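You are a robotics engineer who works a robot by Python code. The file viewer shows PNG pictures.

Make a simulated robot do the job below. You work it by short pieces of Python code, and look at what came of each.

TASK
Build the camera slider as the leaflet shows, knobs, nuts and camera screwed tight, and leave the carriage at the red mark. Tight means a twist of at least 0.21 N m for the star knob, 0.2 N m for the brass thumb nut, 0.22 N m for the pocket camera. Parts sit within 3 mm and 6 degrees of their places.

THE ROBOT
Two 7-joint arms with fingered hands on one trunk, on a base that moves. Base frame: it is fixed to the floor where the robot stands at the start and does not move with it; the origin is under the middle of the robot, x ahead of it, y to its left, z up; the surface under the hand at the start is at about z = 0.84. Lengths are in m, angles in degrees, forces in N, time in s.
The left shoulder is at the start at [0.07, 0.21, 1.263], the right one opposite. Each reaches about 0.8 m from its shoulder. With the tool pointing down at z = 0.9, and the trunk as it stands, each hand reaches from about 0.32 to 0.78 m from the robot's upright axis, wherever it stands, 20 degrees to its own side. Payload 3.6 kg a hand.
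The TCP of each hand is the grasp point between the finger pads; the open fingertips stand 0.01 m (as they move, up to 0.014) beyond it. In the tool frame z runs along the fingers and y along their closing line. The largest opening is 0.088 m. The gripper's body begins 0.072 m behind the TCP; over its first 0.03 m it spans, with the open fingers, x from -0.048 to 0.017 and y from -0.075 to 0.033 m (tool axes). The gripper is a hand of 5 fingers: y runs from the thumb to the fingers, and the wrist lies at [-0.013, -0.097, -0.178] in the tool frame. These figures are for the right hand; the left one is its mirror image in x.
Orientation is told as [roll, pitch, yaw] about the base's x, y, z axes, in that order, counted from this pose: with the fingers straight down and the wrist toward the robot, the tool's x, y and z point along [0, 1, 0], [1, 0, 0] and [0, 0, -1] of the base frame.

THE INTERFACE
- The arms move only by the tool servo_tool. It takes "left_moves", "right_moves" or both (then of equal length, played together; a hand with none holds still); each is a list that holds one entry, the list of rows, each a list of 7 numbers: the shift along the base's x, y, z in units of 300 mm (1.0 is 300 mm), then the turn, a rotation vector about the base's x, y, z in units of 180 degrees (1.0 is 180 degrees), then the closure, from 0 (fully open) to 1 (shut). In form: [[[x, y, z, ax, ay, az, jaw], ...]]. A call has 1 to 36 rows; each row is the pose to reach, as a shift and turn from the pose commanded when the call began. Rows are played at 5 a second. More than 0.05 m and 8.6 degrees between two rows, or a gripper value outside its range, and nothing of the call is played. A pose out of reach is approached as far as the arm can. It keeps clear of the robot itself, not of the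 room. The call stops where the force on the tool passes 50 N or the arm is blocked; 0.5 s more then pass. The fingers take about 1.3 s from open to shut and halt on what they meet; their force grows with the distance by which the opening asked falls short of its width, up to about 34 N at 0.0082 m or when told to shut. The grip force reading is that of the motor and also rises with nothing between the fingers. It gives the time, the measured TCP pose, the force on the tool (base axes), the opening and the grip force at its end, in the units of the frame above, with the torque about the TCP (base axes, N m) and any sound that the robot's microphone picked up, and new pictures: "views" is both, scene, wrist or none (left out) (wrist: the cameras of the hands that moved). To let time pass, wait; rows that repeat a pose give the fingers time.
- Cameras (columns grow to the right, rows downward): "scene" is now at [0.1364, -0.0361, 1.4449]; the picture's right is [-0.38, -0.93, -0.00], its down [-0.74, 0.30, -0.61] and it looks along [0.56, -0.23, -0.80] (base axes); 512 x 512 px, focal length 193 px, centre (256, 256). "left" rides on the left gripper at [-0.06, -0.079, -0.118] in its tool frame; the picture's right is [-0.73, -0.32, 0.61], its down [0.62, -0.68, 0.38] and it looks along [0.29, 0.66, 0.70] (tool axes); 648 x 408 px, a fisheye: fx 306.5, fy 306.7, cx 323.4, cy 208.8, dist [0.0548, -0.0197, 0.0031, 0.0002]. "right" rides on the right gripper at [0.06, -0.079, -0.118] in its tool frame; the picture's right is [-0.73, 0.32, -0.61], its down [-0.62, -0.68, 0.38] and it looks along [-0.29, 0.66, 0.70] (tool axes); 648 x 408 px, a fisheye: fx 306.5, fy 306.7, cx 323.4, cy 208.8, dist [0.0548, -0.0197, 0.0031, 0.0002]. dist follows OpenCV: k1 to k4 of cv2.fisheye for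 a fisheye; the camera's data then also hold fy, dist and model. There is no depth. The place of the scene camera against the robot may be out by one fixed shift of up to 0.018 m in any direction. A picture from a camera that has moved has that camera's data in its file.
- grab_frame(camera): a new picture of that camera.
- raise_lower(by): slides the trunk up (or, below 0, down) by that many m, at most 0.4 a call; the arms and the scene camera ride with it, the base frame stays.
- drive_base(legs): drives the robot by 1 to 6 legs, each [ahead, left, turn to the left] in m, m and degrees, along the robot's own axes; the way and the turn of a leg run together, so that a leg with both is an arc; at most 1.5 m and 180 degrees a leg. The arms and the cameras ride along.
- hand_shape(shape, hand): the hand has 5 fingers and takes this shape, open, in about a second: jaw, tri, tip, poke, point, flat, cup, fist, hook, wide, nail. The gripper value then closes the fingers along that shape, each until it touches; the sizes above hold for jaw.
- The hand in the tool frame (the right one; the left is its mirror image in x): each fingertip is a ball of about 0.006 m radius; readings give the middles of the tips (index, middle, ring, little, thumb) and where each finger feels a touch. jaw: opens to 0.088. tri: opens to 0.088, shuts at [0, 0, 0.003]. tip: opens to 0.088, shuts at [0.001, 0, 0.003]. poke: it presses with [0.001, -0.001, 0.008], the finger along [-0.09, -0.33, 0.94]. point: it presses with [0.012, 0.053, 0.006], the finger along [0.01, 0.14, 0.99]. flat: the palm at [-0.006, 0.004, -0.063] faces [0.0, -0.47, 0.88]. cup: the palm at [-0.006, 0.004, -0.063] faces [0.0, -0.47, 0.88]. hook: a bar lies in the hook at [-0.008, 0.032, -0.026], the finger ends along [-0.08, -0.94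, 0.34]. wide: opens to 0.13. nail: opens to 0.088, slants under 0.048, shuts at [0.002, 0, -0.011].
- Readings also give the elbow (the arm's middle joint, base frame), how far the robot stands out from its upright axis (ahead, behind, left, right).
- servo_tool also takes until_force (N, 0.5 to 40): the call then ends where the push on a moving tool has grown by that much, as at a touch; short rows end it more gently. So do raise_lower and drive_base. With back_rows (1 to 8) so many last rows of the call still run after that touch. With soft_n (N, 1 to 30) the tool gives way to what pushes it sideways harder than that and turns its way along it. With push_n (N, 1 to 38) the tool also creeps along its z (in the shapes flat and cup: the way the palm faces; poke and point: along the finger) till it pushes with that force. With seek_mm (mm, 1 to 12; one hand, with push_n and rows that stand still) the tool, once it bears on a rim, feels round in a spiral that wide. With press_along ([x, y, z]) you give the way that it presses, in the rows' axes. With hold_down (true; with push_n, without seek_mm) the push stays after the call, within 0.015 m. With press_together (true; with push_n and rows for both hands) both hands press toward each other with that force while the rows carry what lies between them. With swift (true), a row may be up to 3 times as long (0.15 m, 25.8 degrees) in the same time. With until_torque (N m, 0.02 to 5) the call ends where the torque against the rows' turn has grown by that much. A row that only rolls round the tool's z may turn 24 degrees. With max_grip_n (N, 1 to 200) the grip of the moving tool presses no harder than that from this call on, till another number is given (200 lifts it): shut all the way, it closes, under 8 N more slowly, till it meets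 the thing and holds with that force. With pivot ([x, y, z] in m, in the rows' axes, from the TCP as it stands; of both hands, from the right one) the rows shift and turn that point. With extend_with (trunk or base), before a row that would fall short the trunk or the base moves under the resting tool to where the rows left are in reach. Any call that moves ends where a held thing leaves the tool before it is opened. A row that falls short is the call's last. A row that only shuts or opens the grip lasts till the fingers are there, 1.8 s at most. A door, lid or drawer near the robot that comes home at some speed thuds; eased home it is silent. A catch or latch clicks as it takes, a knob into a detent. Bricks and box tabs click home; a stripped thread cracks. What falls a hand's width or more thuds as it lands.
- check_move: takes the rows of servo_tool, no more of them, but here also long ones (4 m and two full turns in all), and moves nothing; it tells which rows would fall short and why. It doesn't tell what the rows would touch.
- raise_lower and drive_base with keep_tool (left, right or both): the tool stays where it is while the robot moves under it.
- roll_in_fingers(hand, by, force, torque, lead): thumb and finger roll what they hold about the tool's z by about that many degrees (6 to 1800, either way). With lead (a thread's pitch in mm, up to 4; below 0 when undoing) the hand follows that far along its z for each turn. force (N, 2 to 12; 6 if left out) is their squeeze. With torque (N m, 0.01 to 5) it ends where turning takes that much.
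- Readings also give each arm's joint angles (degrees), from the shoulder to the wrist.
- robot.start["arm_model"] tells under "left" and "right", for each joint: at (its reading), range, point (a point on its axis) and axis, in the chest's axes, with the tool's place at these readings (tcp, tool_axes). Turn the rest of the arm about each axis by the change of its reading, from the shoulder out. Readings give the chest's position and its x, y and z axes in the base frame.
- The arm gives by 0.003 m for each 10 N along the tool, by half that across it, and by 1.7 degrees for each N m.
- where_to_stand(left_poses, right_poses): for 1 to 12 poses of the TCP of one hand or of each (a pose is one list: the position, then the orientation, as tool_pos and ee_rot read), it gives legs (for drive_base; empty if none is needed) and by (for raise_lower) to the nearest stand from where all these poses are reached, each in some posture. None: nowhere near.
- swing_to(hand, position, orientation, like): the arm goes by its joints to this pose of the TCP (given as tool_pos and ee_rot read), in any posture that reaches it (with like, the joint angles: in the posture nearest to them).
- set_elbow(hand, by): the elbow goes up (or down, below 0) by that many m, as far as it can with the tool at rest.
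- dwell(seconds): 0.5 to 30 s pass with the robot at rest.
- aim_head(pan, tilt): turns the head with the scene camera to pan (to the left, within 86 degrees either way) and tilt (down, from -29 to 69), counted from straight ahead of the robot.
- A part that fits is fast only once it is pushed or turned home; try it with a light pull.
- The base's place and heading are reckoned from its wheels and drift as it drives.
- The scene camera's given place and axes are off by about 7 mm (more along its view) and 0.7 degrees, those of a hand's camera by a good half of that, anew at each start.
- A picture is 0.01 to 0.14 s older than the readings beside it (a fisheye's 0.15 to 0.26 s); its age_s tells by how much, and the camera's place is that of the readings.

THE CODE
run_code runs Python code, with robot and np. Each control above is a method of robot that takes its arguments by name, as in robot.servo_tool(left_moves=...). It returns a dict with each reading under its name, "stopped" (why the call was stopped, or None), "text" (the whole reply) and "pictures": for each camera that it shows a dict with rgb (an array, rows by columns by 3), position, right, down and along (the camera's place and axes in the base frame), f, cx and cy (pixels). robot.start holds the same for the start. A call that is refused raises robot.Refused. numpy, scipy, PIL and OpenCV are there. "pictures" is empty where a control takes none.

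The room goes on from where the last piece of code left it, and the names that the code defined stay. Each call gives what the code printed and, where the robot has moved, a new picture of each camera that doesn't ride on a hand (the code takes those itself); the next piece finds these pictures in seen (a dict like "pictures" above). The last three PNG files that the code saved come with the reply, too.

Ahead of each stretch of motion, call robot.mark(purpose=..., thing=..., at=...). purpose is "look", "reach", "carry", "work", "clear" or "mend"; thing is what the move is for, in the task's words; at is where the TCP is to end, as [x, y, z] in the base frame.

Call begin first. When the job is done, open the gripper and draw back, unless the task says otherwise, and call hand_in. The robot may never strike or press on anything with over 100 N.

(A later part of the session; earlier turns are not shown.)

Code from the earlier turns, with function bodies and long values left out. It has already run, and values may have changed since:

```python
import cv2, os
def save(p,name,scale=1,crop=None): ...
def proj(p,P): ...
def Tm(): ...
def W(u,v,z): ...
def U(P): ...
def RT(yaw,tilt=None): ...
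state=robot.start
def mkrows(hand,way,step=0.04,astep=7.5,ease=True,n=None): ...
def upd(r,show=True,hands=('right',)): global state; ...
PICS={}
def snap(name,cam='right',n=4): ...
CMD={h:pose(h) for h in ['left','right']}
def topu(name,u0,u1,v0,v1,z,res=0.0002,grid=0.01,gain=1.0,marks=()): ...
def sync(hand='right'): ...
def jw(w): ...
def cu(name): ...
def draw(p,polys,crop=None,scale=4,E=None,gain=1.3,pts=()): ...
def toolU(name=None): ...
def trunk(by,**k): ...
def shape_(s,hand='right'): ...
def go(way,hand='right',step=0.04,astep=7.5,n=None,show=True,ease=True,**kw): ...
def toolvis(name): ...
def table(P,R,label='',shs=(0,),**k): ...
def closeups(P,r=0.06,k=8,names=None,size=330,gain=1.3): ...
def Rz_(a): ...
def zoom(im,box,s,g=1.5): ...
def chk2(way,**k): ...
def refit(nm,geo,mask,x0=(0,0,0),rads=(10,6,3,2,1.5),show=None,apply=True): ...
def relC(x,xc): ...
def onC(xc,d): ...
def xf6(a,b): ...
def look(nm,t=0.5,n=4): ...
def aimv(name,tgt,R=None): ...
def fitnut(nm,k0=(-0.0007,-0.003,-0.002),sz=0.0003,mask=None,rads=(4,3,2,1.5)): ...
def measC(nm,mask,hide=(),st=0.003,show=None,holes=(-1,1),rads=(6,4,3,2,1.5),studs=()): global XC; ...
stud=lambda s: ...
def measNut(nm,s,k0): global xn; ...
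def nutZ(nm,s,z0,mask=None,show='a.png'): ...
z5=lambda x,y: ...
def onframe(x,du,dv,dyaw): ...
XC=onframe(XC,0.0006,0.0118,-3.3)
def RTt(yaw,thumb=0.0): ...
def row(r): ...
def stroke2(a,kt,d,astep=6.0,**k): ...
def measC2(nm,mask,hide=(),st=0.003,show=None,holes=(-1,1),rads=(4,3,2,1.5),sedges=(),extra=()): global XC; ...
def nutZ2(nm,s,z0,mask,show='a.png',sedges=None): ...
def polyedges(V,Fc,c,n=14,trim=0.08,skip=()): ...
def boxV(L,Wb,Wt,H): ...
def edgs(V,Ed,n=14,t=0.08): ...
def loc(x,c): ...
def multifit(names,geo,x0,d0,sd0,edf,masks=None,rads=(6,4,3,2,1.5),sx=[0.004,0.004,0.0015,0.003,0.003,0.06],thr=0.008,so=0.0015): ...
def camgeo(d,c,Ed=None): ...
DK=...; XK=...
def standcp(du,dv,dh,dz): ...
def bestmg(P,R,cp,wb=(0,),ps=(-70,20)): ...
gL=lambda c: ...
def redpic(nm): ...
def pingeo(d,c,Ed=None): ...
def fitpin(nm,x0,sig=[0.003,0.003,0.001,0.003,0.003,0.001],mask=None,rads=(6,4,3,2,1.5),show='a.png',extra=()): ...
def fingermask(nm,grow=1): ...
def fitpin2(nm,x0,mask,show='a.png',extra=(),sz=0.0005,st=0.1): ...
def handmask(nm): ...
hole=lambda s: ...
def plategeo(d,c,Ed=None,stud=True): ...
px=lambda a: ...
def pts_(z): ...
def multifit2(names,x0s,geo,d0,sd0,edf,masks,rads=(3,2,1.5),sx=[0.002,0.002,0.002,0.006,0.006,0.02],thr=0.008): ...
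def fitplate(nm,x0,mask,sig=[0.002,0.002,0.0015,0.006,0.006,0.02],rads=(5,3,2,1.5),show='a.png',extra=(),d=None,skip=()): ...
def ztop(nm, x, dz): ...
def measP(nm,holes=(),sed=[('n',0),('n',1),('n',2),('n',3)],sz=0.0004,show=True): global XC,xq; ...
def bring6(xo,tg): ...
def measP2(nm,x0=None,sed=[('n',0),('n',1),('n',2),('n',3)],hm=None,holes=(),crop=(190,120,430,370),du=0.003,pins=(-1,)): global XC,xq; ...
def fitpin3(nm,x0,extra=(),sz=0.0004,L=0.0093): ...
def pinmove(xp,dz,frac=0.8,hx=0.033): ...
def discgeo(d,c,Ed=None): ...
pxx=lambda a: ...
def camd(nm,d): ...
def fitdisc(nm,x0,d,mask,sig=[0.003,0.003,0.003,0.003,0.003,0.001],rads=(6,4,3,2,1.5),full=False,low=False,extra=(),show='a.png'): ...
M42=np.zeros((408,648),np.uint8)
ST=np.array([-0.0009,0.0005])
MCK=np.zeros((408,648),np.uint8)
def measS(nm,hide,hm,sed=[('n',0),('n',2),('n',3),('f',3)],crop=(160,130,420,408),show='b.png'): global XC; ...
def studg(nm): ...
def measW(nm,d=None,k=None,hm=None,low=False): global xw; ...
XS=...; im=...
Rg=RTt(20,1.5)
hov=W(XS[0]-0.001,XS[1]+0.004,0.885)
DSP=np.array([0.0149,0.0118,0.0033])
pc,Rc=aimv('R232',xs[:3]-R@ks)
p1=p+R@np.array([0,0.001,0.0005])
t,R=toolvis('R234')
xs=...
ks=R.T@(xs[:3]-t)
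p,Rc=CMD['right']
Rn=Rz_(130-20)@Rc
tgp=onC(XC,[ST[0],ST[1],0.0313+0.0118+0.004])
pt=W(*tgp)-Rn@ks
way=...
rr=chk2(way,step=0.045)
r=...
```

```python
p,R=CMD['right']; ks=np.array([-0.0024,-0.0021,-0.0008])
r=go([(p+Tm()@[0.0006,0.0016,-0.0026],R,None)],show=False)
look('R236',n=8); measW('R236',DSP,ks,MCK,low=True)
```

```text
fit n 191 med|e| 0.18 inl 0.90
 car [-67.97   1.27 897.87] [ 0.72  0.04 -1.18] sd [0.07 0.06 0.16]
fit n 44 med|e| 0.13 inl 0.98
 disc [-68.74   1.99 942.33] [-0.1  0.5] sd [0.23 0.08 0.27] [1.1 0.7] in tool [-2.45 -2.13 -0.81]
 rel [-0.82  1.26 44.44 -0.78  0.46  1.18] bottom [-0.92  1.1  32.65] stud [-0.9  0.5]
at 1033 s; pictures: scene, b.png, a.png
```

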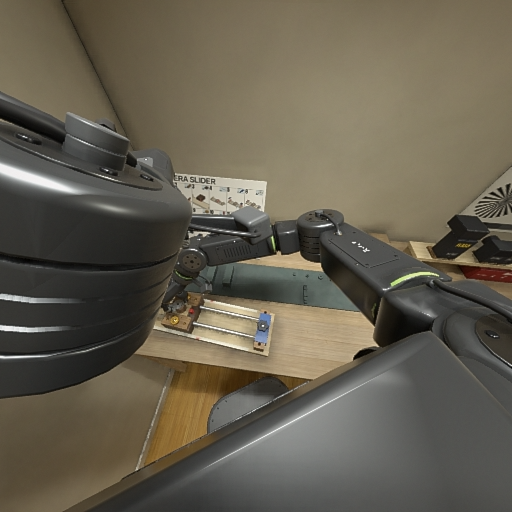

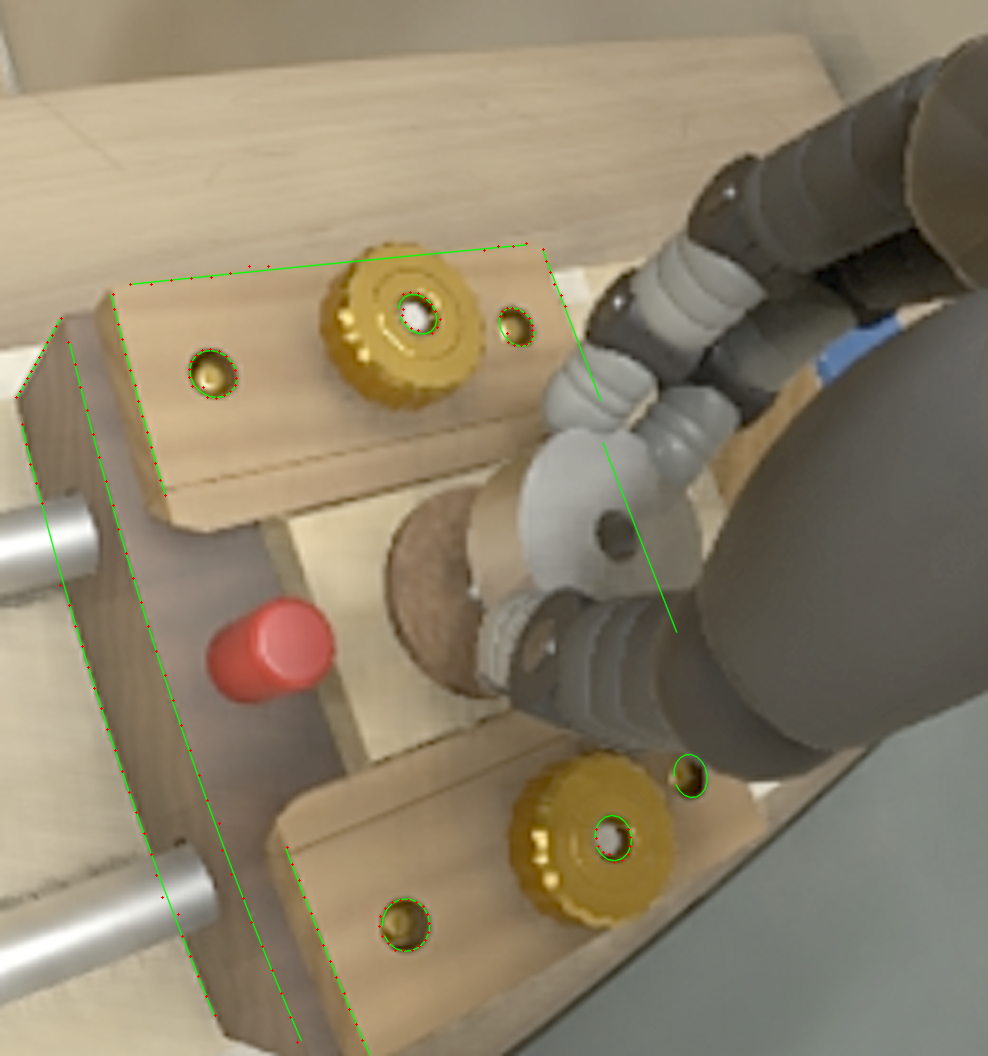

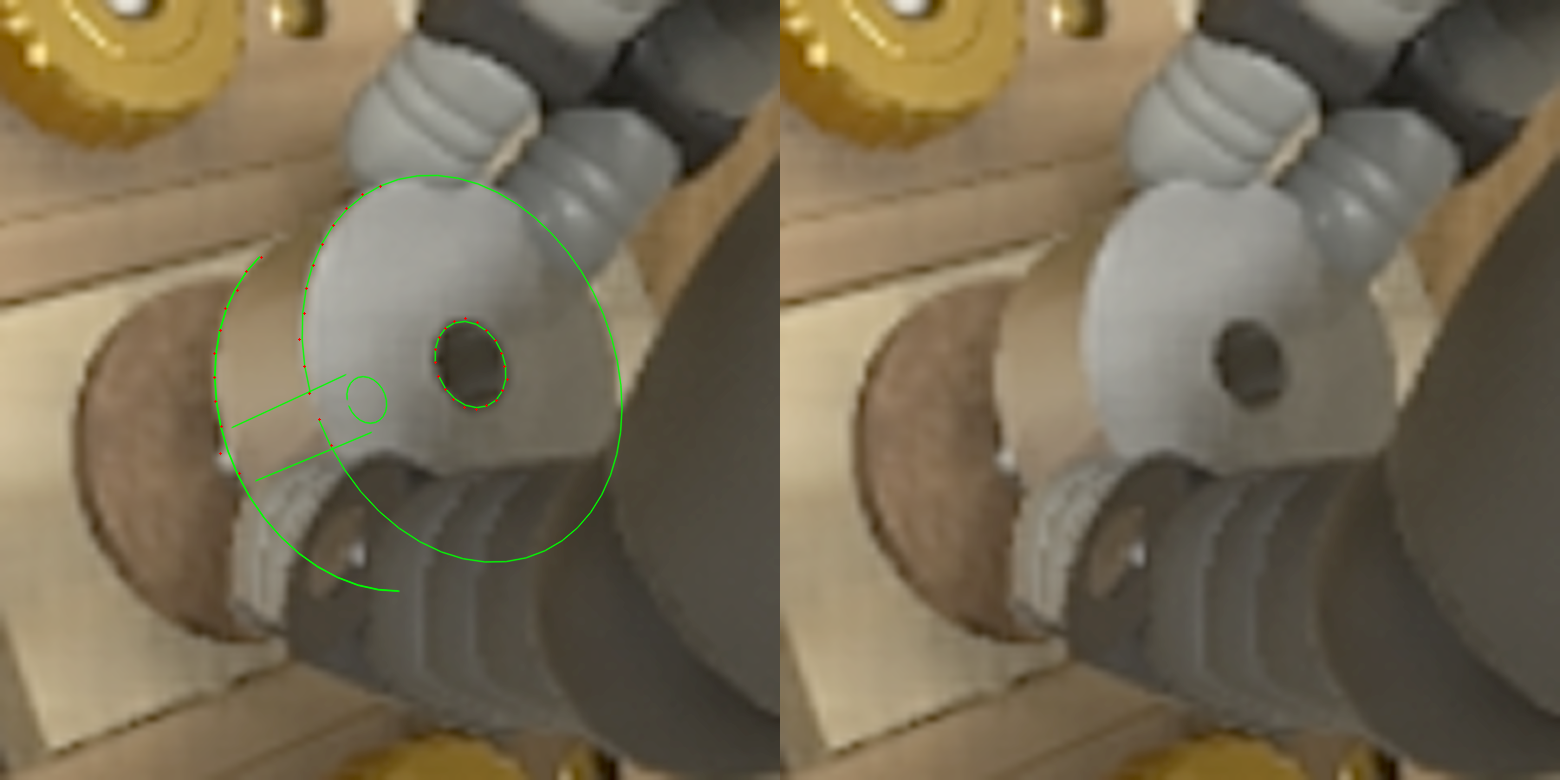

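```python
p,R=CMD['right']; p1=p+Tm()@[0.0,-0.0004,0]
r=go([(p1-[0,0,0.005],R,None,0.0012),(p1-[0,0,0.016],R,None,0.0028),(p1-[0,0,0.0205],R,None,0.0012)],until_force=2.5)
look('R237',n=8); measW('R237',DSP,ks,MCK,low=True); print(state['right_mean force'],state.get('right_touch'))
```

```text
t 1036.1 stopped: stopped in row 13 (right hand): the force on the tool changed by as much as was asked; the commanded pose now lies on the row's line, as far along as the tool got
  right uvz [-0.07   -0.0001  0.923 ] rot [  0.2  -1.5 129.7] F(uvz) [ 0.3  0.  -0.5] T [ 0.01 -0.   -0.03] w 0.0204 gf 4.6 q [64.0, 16.0, -93.7, 83.8, 87.3, -43.3, -35.2]
   right_touch : [[0.0042, 0.0104, 0.0027], [-0.0071, 0.0131, 0.0031], None, None, [-0.0011, -0.0124, 0.0026]]
   right joints allow a turn about the tool's z of : [80.0, -70.0]
   stopped in row 13 (right hand) : the force on the tool changed by as much as was asked; the commanded pose now lies on the row's line, as far along as the tool got
  (CMD reset to measured)
  err mm [-0.7  0.3  2.9] deg [-0.15 -0.13 -0.31] chest z 1.3097 elbow [0.2817 0.1231 1.1746]
fit n 174 med|e| 0.14 inl 0.93
 car [-68.04   1.25 897.54] [ 0.57  0.13 -1.09] sd [0.06 0.05 0.14]
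fit n 36 med|e| 0.38 inl 0.64
 disc [-68.56   1.9  923.63] [-3.9 -1.8] sd [0.26 0.13 0.29] [1.3 0.9] in tool [-2.17 -1.86 -0.78]
 rel [-0.59  0.89 26.08 -4.41 -1.97  1.09] bottom [-0.18 -0.01 14.32] stud [-0.9  0.5]
[0.04, 0.22, 0.17] [None, [-0.0078, 0.0143, 0.0031], None, None, [-0.0015, -0.0136, 0.0032]]
at 1037 s; pictures: scene, b.png, a.png
```

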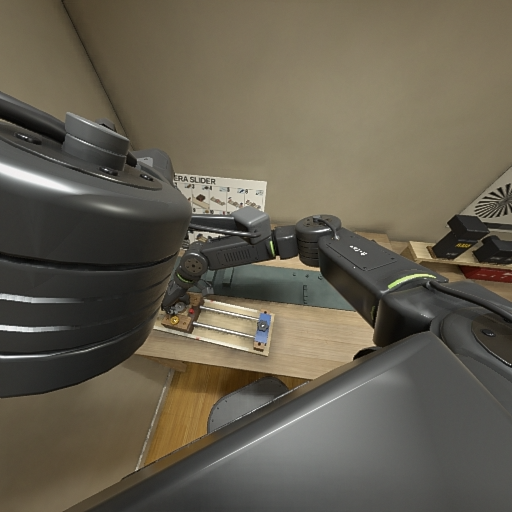

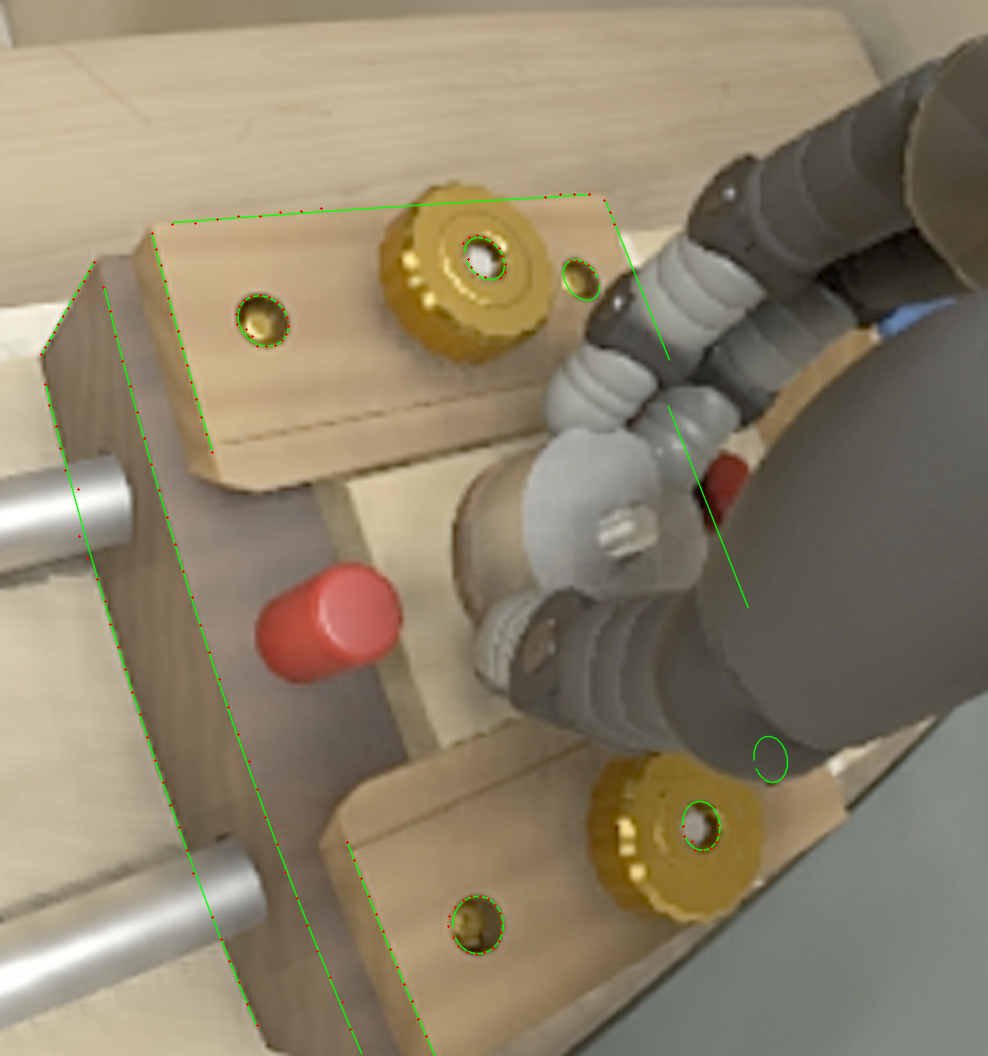

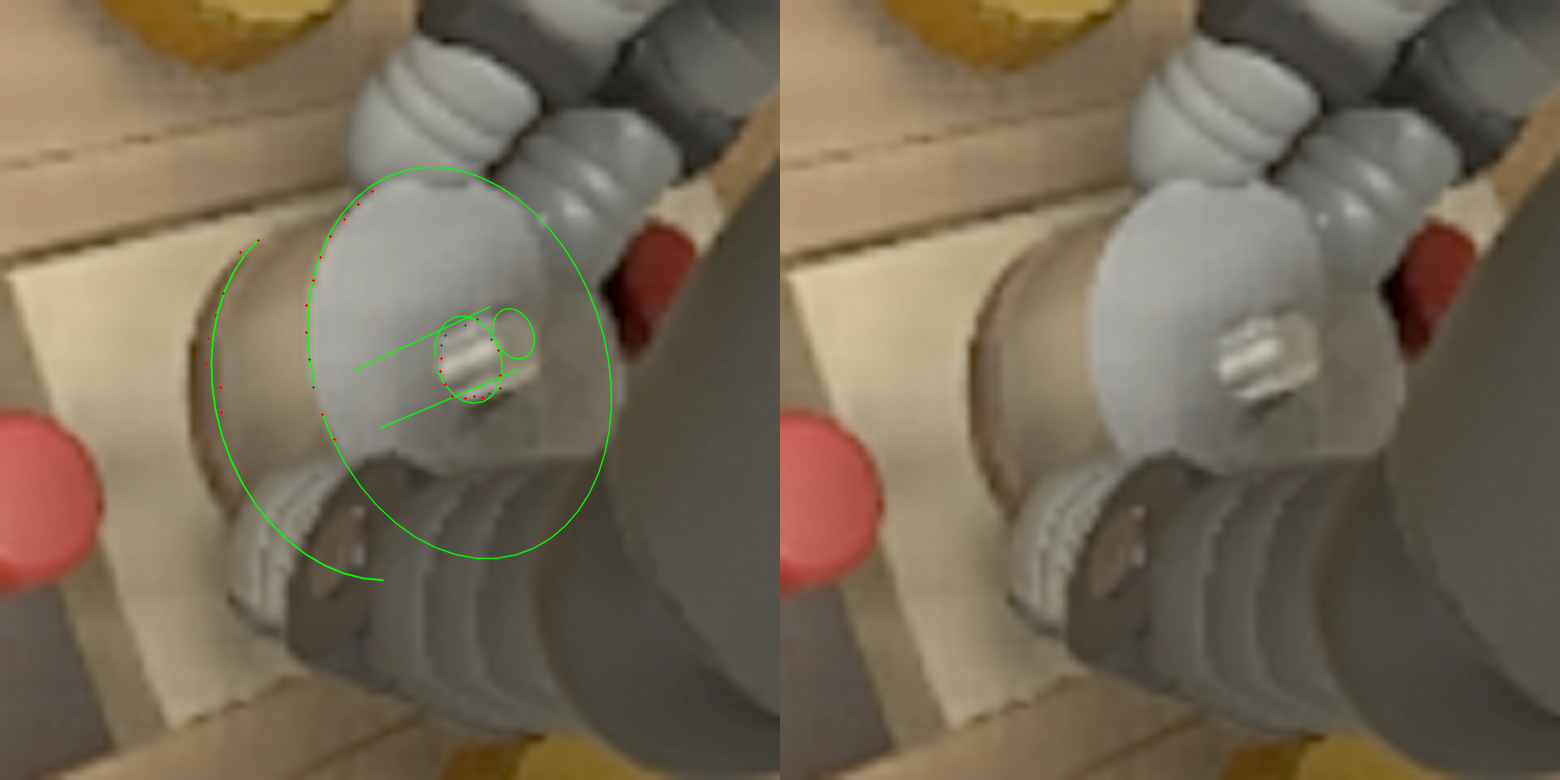

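```python
import inspect
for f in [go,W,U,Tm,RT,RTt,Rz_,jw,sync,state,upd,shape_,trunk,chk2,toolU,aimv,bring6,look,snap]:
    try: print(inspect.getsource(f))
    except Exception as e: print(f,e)
```

```text
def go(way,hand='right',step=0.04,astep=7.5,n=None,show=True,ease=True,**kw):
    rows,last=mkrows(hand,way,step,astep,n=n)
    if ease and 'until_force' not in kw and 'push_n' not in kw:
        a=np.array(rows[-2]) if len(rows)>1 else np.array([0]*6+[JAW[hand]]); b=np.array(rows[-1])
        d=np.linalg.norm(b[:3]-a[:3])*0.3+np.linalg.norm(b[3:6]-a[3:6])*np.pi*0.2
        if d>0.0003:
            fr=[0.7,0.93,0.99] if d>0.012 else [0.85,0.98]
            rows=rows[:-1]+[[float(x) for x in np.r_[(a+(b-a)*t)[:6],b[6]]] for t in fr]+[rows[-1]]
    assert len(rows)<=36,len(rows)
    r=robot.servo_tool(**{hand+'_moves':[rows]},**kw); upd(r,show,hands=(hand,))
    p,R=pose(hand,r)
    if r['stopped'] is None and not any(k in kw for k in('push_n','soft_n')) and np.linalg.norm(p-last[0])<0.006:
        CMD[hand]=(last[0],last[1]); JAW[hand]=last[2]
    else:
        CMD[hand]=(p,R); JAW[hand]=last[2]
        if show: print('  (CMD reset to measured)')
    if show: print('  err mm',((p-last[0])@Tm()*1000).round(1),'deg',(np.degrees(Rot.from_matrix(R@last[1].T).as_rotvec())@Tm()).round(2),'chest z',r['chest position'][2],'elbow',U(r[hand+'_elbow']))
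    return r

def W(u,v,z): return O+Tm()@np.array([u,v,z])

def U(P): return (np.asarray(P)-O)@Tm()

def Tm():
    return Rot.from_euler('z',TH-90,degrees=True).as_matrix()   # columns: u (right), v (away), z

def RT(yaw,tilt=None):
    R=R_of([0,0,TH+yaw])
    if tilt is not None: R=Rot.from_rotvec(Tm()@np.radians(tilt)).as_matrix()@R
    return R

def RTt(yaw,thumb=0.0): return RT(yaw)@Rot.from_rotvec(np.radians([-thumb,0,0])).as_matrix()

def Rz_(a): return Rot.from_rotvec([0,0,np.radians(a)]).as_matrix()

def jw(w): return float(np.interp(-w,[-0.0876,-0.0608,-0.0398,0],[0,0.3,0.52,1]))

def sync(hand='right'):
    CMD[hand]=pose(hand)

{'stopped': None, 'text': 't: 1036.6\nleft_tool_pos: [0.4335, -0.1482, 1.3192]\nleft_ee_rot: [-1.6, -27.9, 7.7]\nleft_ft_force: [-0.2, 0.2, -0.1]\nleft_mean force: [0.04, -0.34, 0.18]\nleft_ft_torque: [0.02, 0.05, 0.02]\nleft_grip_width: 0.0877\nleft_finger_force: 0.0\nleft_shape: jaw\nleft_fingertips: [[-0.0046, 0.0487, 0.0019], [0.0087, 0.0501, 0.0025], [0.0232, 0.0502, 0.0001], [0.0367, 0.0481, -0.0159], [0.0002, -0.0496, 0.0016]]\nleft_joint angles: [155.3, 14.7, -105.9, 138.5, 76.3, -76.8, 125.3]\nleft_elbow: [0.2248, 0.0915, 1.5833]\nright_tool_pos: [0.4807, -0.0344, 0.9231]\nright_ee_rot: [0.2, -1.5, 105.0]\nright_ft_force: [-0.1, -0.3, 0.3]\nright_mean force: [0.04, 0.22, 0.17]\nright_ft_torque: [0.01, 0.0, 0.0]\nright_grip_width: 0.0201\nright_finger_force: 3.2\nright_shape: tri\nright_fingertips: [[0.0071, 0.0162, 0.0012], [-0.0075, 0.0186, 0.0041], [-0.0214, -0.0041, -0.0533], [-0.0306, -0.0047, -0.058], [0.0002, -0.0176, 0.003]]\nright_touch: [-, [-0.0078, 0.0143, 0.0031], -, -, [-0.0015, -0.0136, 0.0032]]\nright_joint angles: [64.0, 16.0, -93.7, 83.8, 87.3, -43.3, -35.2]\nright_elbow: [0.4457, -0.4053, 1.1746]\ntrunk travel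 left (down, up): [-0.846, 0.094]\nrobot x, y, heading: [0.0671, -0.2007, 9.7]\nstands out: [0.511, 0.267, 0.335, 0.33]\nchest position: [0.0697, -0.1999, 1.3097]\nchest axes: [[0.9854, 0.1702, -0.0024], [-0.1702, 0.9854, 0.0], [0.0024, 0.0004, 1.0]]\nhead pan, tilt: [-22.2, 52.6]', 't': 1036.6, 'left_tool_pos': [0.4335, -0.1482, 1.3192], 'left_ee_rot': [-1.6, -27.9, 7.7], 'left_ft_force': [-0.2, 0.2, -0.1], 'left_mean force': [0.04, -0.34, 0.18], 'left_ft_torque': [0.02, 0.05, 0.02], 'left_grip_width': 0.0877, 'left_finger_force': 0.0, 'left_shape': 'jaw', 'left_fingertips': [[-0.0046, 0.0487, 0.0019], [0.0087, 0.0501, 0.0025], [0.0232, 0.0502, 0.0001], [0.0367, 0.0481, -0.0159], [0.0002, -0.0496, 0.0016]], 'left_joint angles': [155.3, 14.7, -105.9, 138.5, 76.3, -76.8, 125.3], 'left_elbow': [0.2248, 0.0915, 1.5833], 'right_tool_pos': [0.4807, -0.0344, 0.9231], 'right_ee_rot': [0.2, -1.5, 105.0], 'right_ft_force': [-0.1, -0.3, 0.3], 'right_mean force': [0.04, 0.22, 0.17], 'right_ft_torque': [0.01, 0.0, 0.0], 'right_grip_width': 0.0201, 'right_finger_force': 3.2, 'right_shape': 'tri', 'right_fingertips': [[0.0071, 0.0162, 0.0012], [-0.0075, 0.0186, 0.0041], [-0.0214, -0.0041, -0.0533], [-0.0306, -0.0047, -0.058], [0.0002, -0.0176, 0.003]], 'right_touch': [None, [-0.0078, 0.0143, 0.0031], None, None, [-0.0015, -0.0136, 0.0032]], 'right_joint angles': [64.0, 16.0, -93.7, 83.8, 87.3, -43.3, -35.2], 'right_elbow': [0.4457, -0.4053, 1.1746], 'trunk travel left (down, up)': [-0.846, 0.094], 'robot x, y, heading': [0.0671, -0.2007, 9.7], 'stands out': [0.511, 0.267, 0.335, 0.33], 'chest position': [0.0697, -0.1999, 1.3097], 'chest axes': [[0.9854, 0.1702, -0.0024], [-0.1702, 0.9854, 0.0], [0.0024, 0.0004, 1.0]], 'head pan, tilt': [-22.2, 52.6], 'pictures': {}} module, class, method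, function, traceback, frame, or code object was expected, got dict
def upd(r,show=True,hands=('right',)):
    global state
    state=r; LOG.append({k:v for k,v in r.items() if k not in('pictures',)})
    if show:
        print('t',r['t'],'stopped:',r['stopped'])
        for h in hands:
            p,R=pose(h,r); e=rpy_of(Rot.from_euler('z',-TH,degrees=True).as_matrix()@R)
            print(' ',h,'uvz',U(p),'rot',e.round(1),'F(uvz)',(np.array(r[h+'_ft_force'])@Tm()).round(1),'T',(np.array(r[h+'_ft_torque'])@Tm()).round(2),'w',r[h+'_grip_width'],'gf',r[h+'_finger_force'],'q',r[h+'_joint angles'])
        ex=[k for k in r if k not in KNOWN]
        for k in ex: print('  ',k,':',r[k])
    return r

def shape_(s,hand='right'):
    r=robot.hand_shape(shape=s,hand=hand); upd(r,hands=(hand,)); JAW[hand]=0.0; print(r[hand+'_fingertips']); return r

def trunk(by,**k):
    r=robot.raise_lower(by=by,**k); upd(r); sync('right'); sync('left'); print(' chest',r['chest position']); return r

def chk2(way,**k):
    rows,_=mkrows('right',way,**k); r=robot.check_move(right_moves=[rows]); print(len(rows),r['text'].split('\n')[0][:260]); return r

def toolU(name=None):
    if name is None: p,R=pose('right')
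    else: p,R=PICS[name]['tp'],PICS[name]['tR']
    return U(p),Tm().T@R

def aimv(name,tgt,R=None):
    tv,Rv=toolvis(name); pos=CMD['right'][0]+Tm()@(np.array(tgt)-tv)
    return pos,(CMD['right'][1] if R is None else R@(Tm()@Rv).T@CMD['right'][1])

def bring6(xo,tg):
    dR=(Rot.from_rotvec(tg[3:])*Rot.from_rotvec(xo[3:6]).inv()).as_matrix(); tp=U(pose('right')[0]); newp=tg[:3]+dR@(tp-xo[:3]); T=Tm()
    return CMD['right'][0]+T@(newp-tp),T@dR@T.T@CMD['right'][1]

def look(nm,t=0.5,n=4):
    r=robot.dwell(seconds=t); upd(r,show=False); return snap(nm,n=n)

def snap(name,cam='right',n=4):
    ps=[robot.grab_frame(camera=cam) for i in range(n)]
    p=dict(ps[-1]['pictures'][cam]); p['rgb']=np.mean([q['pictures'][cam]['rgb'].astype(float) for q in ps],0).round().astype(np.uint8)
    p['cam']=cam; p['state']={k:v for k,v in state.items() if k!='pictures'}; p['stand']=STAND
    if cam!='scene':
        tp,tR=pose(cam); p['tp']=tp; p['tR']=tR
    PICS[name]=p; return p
at 1037 s; pictures: none, as the robot has not moved
```

```python
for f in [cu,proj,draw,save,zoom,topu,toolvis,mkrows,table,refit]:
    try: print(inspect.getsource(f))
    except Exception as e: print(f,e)
print(XK,DK,XC,ST)
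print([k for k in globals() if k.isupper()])
im=closeups(W(*XK[:3])+[0,0,0.02],r=0.06,k=8); save(im,'a.png')
```

```text
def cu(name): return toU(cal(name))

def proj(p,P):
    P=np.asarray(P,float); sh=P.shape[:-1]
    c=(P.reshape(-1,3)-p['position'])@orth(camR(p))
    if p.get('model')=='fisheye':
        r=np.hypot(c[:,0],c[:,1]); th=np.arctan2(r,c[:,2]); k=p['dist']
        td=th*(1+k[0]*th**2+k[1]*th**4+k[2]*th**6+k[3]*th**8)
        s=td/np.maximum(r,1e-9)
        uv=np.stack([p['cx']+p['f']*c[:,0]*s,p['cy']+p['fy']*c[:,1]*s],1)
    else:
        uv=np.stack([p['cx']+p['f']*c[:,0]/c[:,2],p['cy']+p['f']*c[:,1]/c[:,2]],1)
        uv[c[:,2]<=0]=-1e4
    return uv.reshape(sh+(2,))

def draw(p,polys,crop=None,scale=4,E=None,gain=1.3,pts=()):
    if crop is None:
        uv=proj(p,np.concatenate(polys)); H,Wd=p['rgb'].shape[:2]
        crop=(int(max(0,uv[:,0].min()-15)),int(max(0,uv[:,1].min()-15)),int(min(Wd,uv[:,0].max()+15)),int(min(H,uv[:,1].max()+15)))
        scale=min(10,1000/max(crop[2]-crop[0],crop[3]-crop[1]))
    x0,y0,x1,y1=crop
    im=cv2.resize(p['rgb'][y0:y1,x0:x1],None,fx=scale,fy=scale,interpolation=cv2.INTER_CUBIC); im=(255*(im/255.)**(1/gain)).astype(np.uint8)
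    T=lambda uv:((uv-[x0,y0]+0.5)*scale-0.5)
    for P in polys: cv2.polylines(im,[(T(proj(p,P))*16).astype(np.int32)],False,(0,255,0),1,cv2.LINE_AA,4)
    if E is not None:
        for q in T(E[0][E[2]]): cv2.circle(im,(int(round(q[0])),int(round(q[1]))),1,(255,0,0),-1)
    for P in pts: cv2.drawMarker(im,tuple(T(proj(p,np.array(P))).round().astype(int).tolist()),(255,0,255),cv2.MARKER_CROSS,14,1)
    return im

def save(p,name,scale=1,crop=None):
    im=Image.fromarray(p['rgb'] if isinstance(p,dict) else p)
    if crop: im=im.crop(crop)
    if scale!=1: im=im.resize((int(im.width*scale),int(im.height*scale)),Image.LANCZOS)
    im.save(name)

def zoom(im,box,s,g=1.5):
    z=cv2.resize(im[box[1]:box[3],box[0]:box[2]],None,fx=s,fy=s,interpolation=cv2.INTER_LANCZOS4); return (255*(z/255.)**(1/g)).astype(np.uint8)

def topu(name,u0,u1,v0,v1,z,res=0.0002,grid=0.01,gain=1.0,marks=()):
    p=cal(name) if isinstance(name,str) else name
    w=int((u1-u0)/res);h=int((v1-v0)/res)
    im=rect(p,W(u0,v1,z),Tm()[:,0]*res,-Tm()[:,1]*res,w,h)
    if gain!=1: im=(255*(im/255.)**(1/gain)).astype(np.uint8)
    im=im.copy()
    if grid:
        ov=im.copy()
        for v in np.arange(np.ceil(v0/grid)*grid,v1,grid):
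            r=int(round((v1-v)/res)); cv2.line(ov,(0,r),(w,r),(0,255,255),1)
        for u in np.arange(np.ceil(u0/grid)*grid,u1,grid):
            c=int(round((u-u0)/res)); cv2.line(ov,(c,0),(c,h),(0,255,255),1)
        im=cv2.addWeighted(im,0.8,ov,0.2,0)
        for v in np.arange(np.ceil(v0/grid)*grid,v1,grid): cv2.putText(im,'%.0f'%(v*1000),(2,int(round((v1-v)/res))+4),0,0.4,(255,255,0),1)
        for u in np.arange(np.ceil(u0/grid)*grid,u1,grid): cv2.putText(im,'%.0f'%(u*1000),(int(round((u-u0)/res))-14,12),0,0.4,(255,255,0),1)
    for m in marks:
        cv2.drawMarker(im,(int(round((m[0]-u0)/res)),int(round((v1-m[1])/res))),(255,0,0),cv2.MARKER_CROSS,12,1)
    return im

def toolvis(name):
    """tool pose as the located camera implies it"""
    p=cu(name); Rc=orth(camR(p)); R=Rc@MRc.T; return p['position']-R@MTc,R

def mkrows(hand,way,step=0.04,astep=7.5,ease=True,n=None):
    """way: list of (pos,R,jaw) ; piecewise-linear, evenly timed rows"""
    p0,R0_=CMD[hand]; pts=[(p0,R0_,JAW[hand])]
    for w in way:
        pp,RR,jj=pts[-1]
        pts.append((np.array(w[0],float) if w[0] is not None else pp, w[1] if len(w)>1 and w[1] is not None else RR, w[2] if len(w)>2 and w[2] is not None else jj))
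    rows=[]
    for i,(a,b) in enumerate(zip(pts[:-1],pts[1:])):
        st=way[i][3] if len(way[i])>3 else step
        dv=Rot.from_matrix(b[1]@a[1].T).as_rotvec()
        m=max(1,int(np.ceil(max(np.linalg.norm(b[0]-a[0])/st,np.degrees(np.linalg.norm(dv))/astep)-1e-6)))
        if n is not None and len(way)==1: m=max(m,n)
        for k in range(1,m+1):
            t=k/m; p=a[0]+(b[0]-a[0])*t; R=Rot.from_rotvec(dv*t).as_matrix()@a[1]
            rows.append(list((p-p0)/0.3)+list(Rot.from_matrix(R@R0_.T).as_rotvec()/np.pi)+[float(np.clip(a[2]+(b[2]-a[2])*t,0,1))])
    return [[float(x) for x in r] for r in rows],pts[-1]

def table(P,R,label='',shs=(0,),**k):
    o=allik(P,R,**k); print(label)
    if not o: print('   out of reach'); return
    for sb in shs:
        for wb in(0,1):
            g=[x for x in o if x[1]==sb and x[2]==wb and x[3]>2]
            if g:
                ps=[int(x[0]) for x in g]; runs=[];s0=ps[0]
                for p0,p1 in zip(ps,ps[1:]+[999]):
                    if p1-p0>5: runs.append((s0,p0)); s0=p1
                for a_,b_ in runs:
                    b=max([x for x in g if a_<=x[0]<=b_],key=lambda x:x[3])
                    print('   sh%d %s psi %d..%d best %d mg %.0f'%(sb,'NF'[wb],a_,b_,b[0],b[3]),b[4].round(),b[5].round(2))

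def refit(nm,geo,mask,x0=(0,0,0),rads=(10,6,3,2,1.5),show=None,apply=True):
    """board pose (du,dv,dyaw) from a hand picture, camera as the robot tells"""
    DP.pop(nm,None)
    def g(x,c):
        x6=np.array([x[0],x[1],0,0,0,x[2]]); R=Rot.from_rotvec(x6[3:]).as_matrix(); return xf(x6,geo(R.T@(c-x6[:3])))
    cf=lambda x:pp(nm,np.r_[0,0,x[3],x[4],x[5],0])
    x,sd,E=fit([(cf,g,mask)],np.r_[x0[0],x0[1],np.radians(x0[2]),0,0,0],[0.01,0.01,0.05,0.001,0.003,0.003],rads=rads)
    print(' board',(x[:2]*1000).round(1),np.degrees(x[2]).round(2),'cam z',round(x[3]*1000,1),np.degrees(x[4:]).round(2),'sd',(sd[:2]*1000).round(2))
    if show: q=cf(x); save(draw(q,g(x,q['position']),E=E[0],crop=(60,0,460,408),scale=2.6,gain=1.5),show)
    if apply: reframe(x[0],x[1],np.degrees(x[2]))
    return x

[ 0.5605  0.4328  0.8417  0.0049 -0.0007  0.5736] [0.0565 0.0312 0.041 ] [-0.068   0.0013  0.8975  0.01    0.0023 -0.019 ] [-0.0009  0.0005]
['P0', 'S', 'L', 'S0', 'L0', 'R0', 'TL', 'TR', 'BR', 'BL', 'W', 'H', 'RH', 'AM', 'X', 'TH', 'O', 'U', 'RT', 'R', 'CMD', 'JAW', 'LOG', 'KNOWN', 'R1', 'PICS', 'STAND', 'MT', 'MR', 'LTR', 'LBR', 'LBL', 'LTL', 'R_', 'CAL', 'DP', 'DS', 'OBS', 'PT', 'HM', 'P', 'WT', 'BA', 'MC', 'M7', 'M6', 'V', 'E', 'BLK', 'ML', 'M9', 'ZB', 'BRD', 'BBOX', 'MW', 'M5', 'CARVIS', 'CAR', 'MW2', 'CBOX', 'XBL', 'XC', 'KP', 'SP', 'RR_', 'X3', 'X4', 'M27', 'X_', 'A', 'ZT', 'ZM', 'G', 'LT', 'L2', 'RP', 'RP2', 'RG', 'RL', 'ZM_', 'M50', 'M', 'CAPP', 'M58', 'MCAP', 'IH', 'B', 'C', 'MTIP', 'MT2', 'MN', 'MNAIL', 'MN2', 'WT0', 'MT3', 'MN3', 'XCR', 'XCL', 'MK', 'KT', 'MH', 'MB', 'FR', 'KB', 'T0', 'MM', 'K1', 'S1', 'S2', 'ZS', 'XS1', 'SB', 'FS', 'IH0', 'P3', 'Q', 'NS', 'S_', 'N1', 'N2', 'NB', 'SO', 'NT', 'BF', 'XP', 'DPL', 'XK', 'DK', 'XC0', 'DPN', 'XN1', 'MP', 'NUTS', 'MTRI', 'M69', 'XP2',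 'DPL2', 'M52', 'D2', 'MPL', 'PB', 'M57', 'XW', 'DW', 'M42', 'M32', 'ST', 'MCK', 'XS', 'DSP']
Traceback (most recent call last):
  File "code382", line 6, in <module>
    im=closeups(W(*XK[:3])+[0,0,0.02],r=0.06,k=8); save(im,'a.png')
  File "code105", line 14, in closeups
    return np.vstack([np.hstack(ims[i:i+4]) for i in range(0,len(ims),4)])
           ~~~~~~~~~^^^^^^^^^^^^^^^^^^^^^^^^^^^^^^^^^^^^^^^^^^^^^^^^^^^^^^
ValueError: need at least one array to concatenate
at 1037 s; pictures: none, as the robot has not moved
```

```python
im=closeups(np.array(XK[:3])+[0,0,0.02],r=0.06,k=12); save(im,'a.png')
print(list(PICS)[-12:])
```

```text
['R226', 'R227', 'R228', 'R229', 'R230', 'R231', 'R232', 'R233', 'R234', 'R235', 'R236', 'R237']
at 1037 s; pictures: a.png
```

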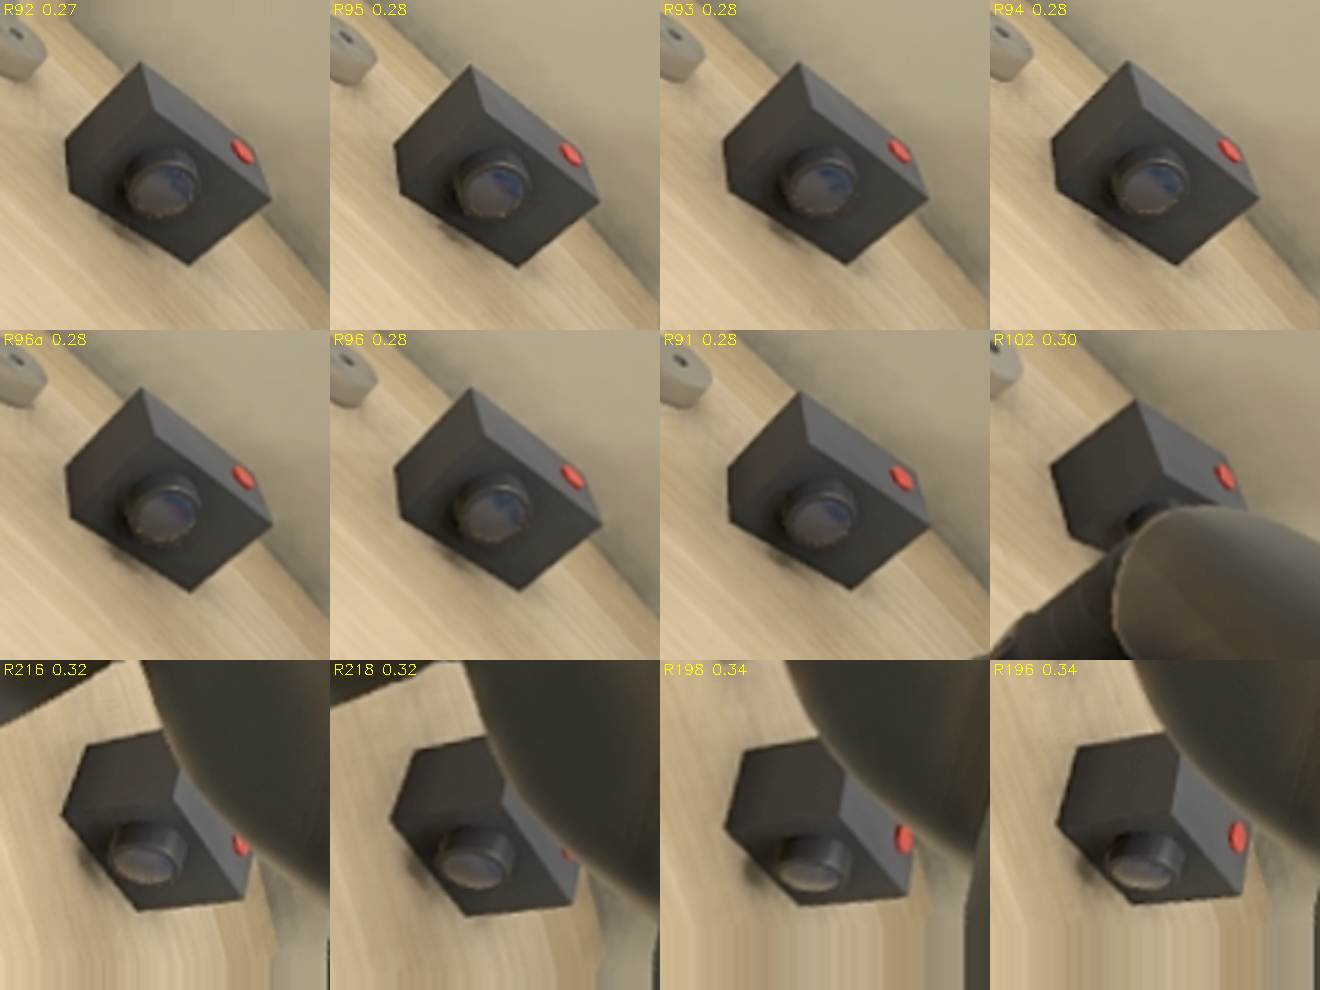

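```python
p,R=CMD['right']
robot.mark(purpose='clear',thing='grey spacer',at=[float(x) for x in p+Tm()@np.array([.003,.003,.035])])
r=go([(p,R,jw(0.033)),(p+[0,0,.01],R,None,.008),(p+Tm()@np.array([.003,.003,.035]),R,jw(.05),.015)],max_grip_n=200)
look('R238'); save(PICS['R238'],'a.png',2)
```

```text
t 1039.4 stopped: None
  right uvz [-0.0651  0.0024  0.9577] rot [  0.2  -1.5 129.7] F(uvz) [-1.7 -0.2  0.2] T [-0.01  0.    0.03] w 0.0497 gf 0.1 q [67.0, 18.1, -92.1, 88.7, 87.4, -46.1, -31.5]
   right joints allow a turn about the tool's z of : [80.0, -70.0]
  err mm [ 1.9 -0.5 -0.3] deg [0. 0. 0.] chest z 1.3097 elbow [0.285  0.1345 1.1948]
at 1040 s; pictures: scene, a.png
```

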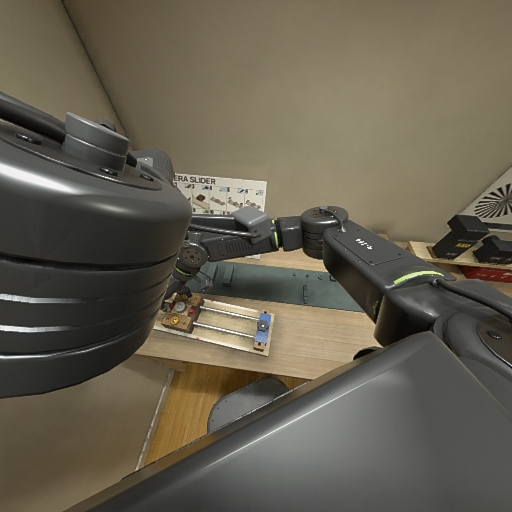

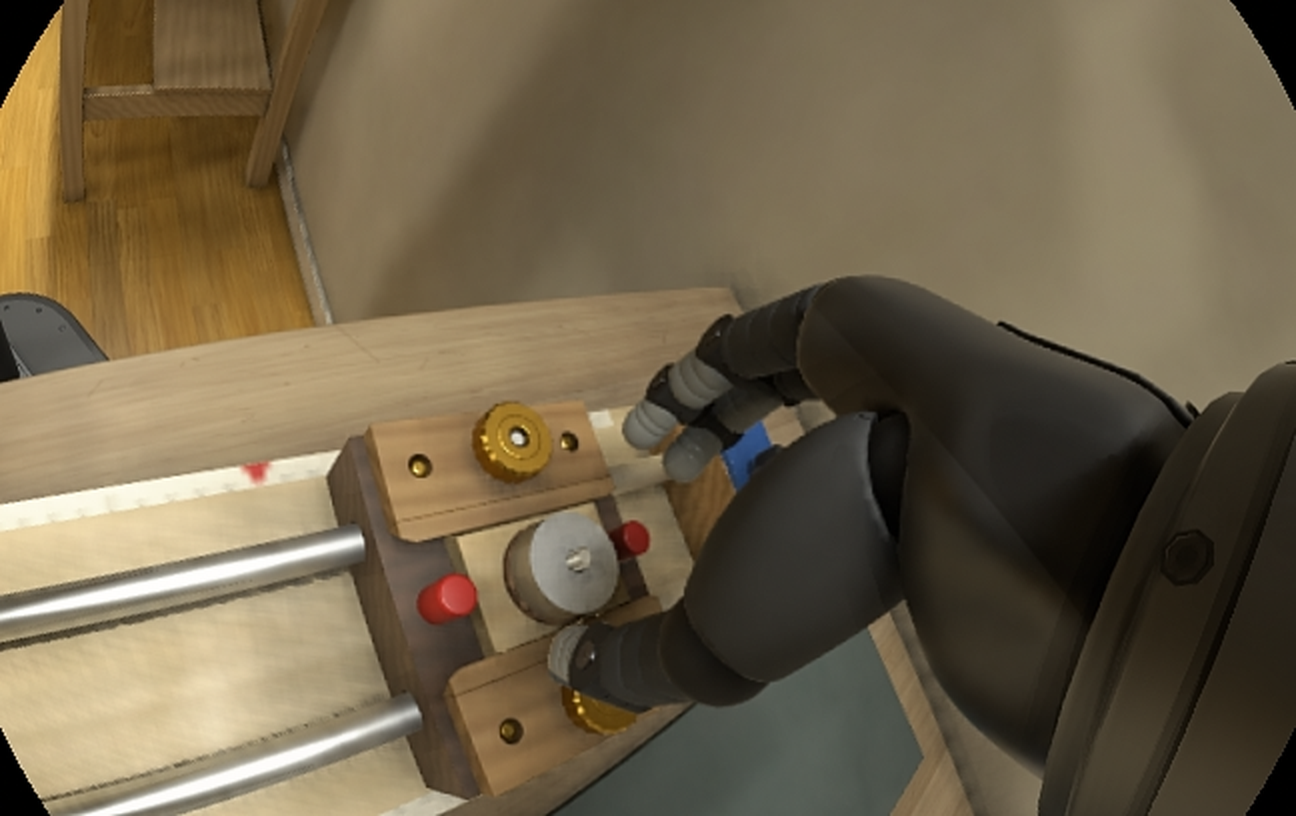

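```python
save(zoom(PICS['R238']['rgb'],(230,230,340,330),10,1.2),'a.png')
print(DSP,XS)
SPB=([-0.016,0.016],[-0.016,0.016],[0.011,0.032])
Mh=np.zeros((408,648),np.uint8)
cv2.fillPoly(Mh,[np.array([(308,205),(330,180),(355,152),(400,135),(440,132),(648,170),(648,408),(515,408),(450,310),(380,358),(345,356),(285,350),(270,335),(272,312),(300,305),(338,298),(343,270),(365,235),(345,244),(328,238),(310,225)])],1)
M50t=Mh
measS('R238',[(XC,SPB)],M50t)
```

```text
[0.0149 0.0118 0.0033] [ 0.4855  0.443   0.8534 -0.0008  0.0002  0.    ]
fit n 187 med|e| 0.16 inl 0.95
 car [-68.57   1.37 896.65] [ 0.62 -0.01 -1.17] sd [0.08 0.07 0.2 ]
at 1040 s; pictures: a.png, b.png
```

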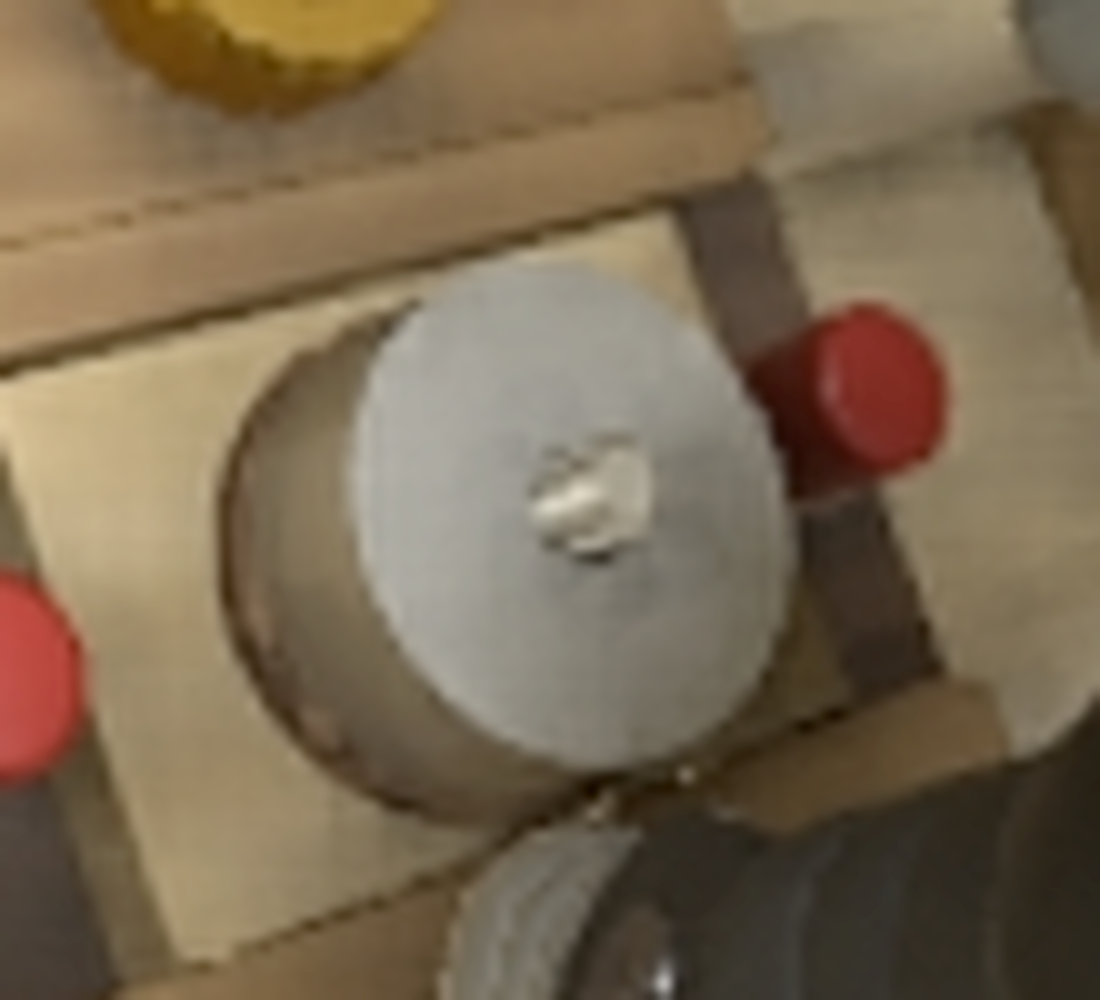

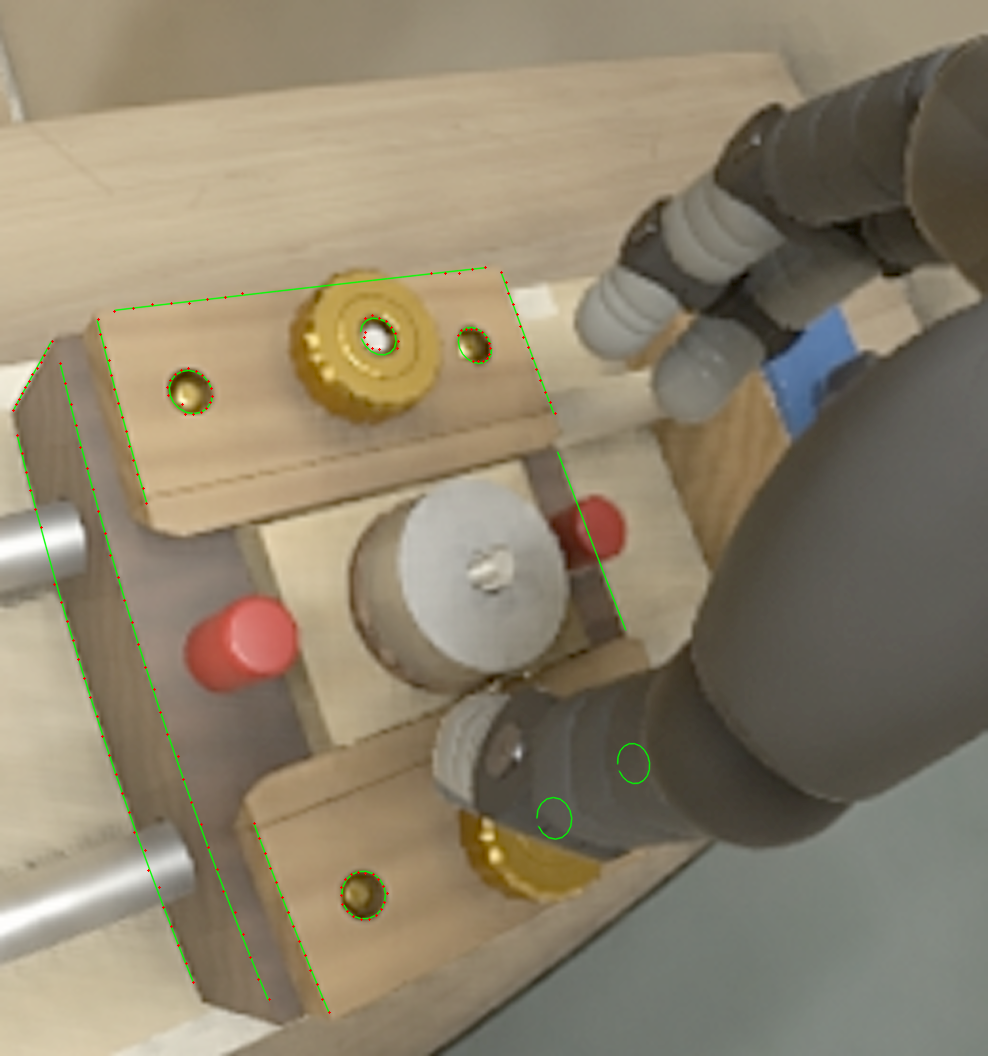

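```python
x0=xf6(XC,np.r_[ST[0],ST[1],0.0261,0,0,0])
xs=fitdisc('R238',x0,DSP,M50t,low=True,extra=studg('R238'))
print(relC(xs,XC))
```

```text
fit n 71 med|e| 0.32 inl 0.70
 disc [-68.25   2.37 924.99] [ 0.6 -0. ] sd [0.39 0.08 0.58] [0.2 0.2] in tool [-2.06  0.49 32.19]
[ 0.2999  1.3135 28.3265 -0.0415 -0.0155  0.0003]
at 1040 s; pictures: a.png
```

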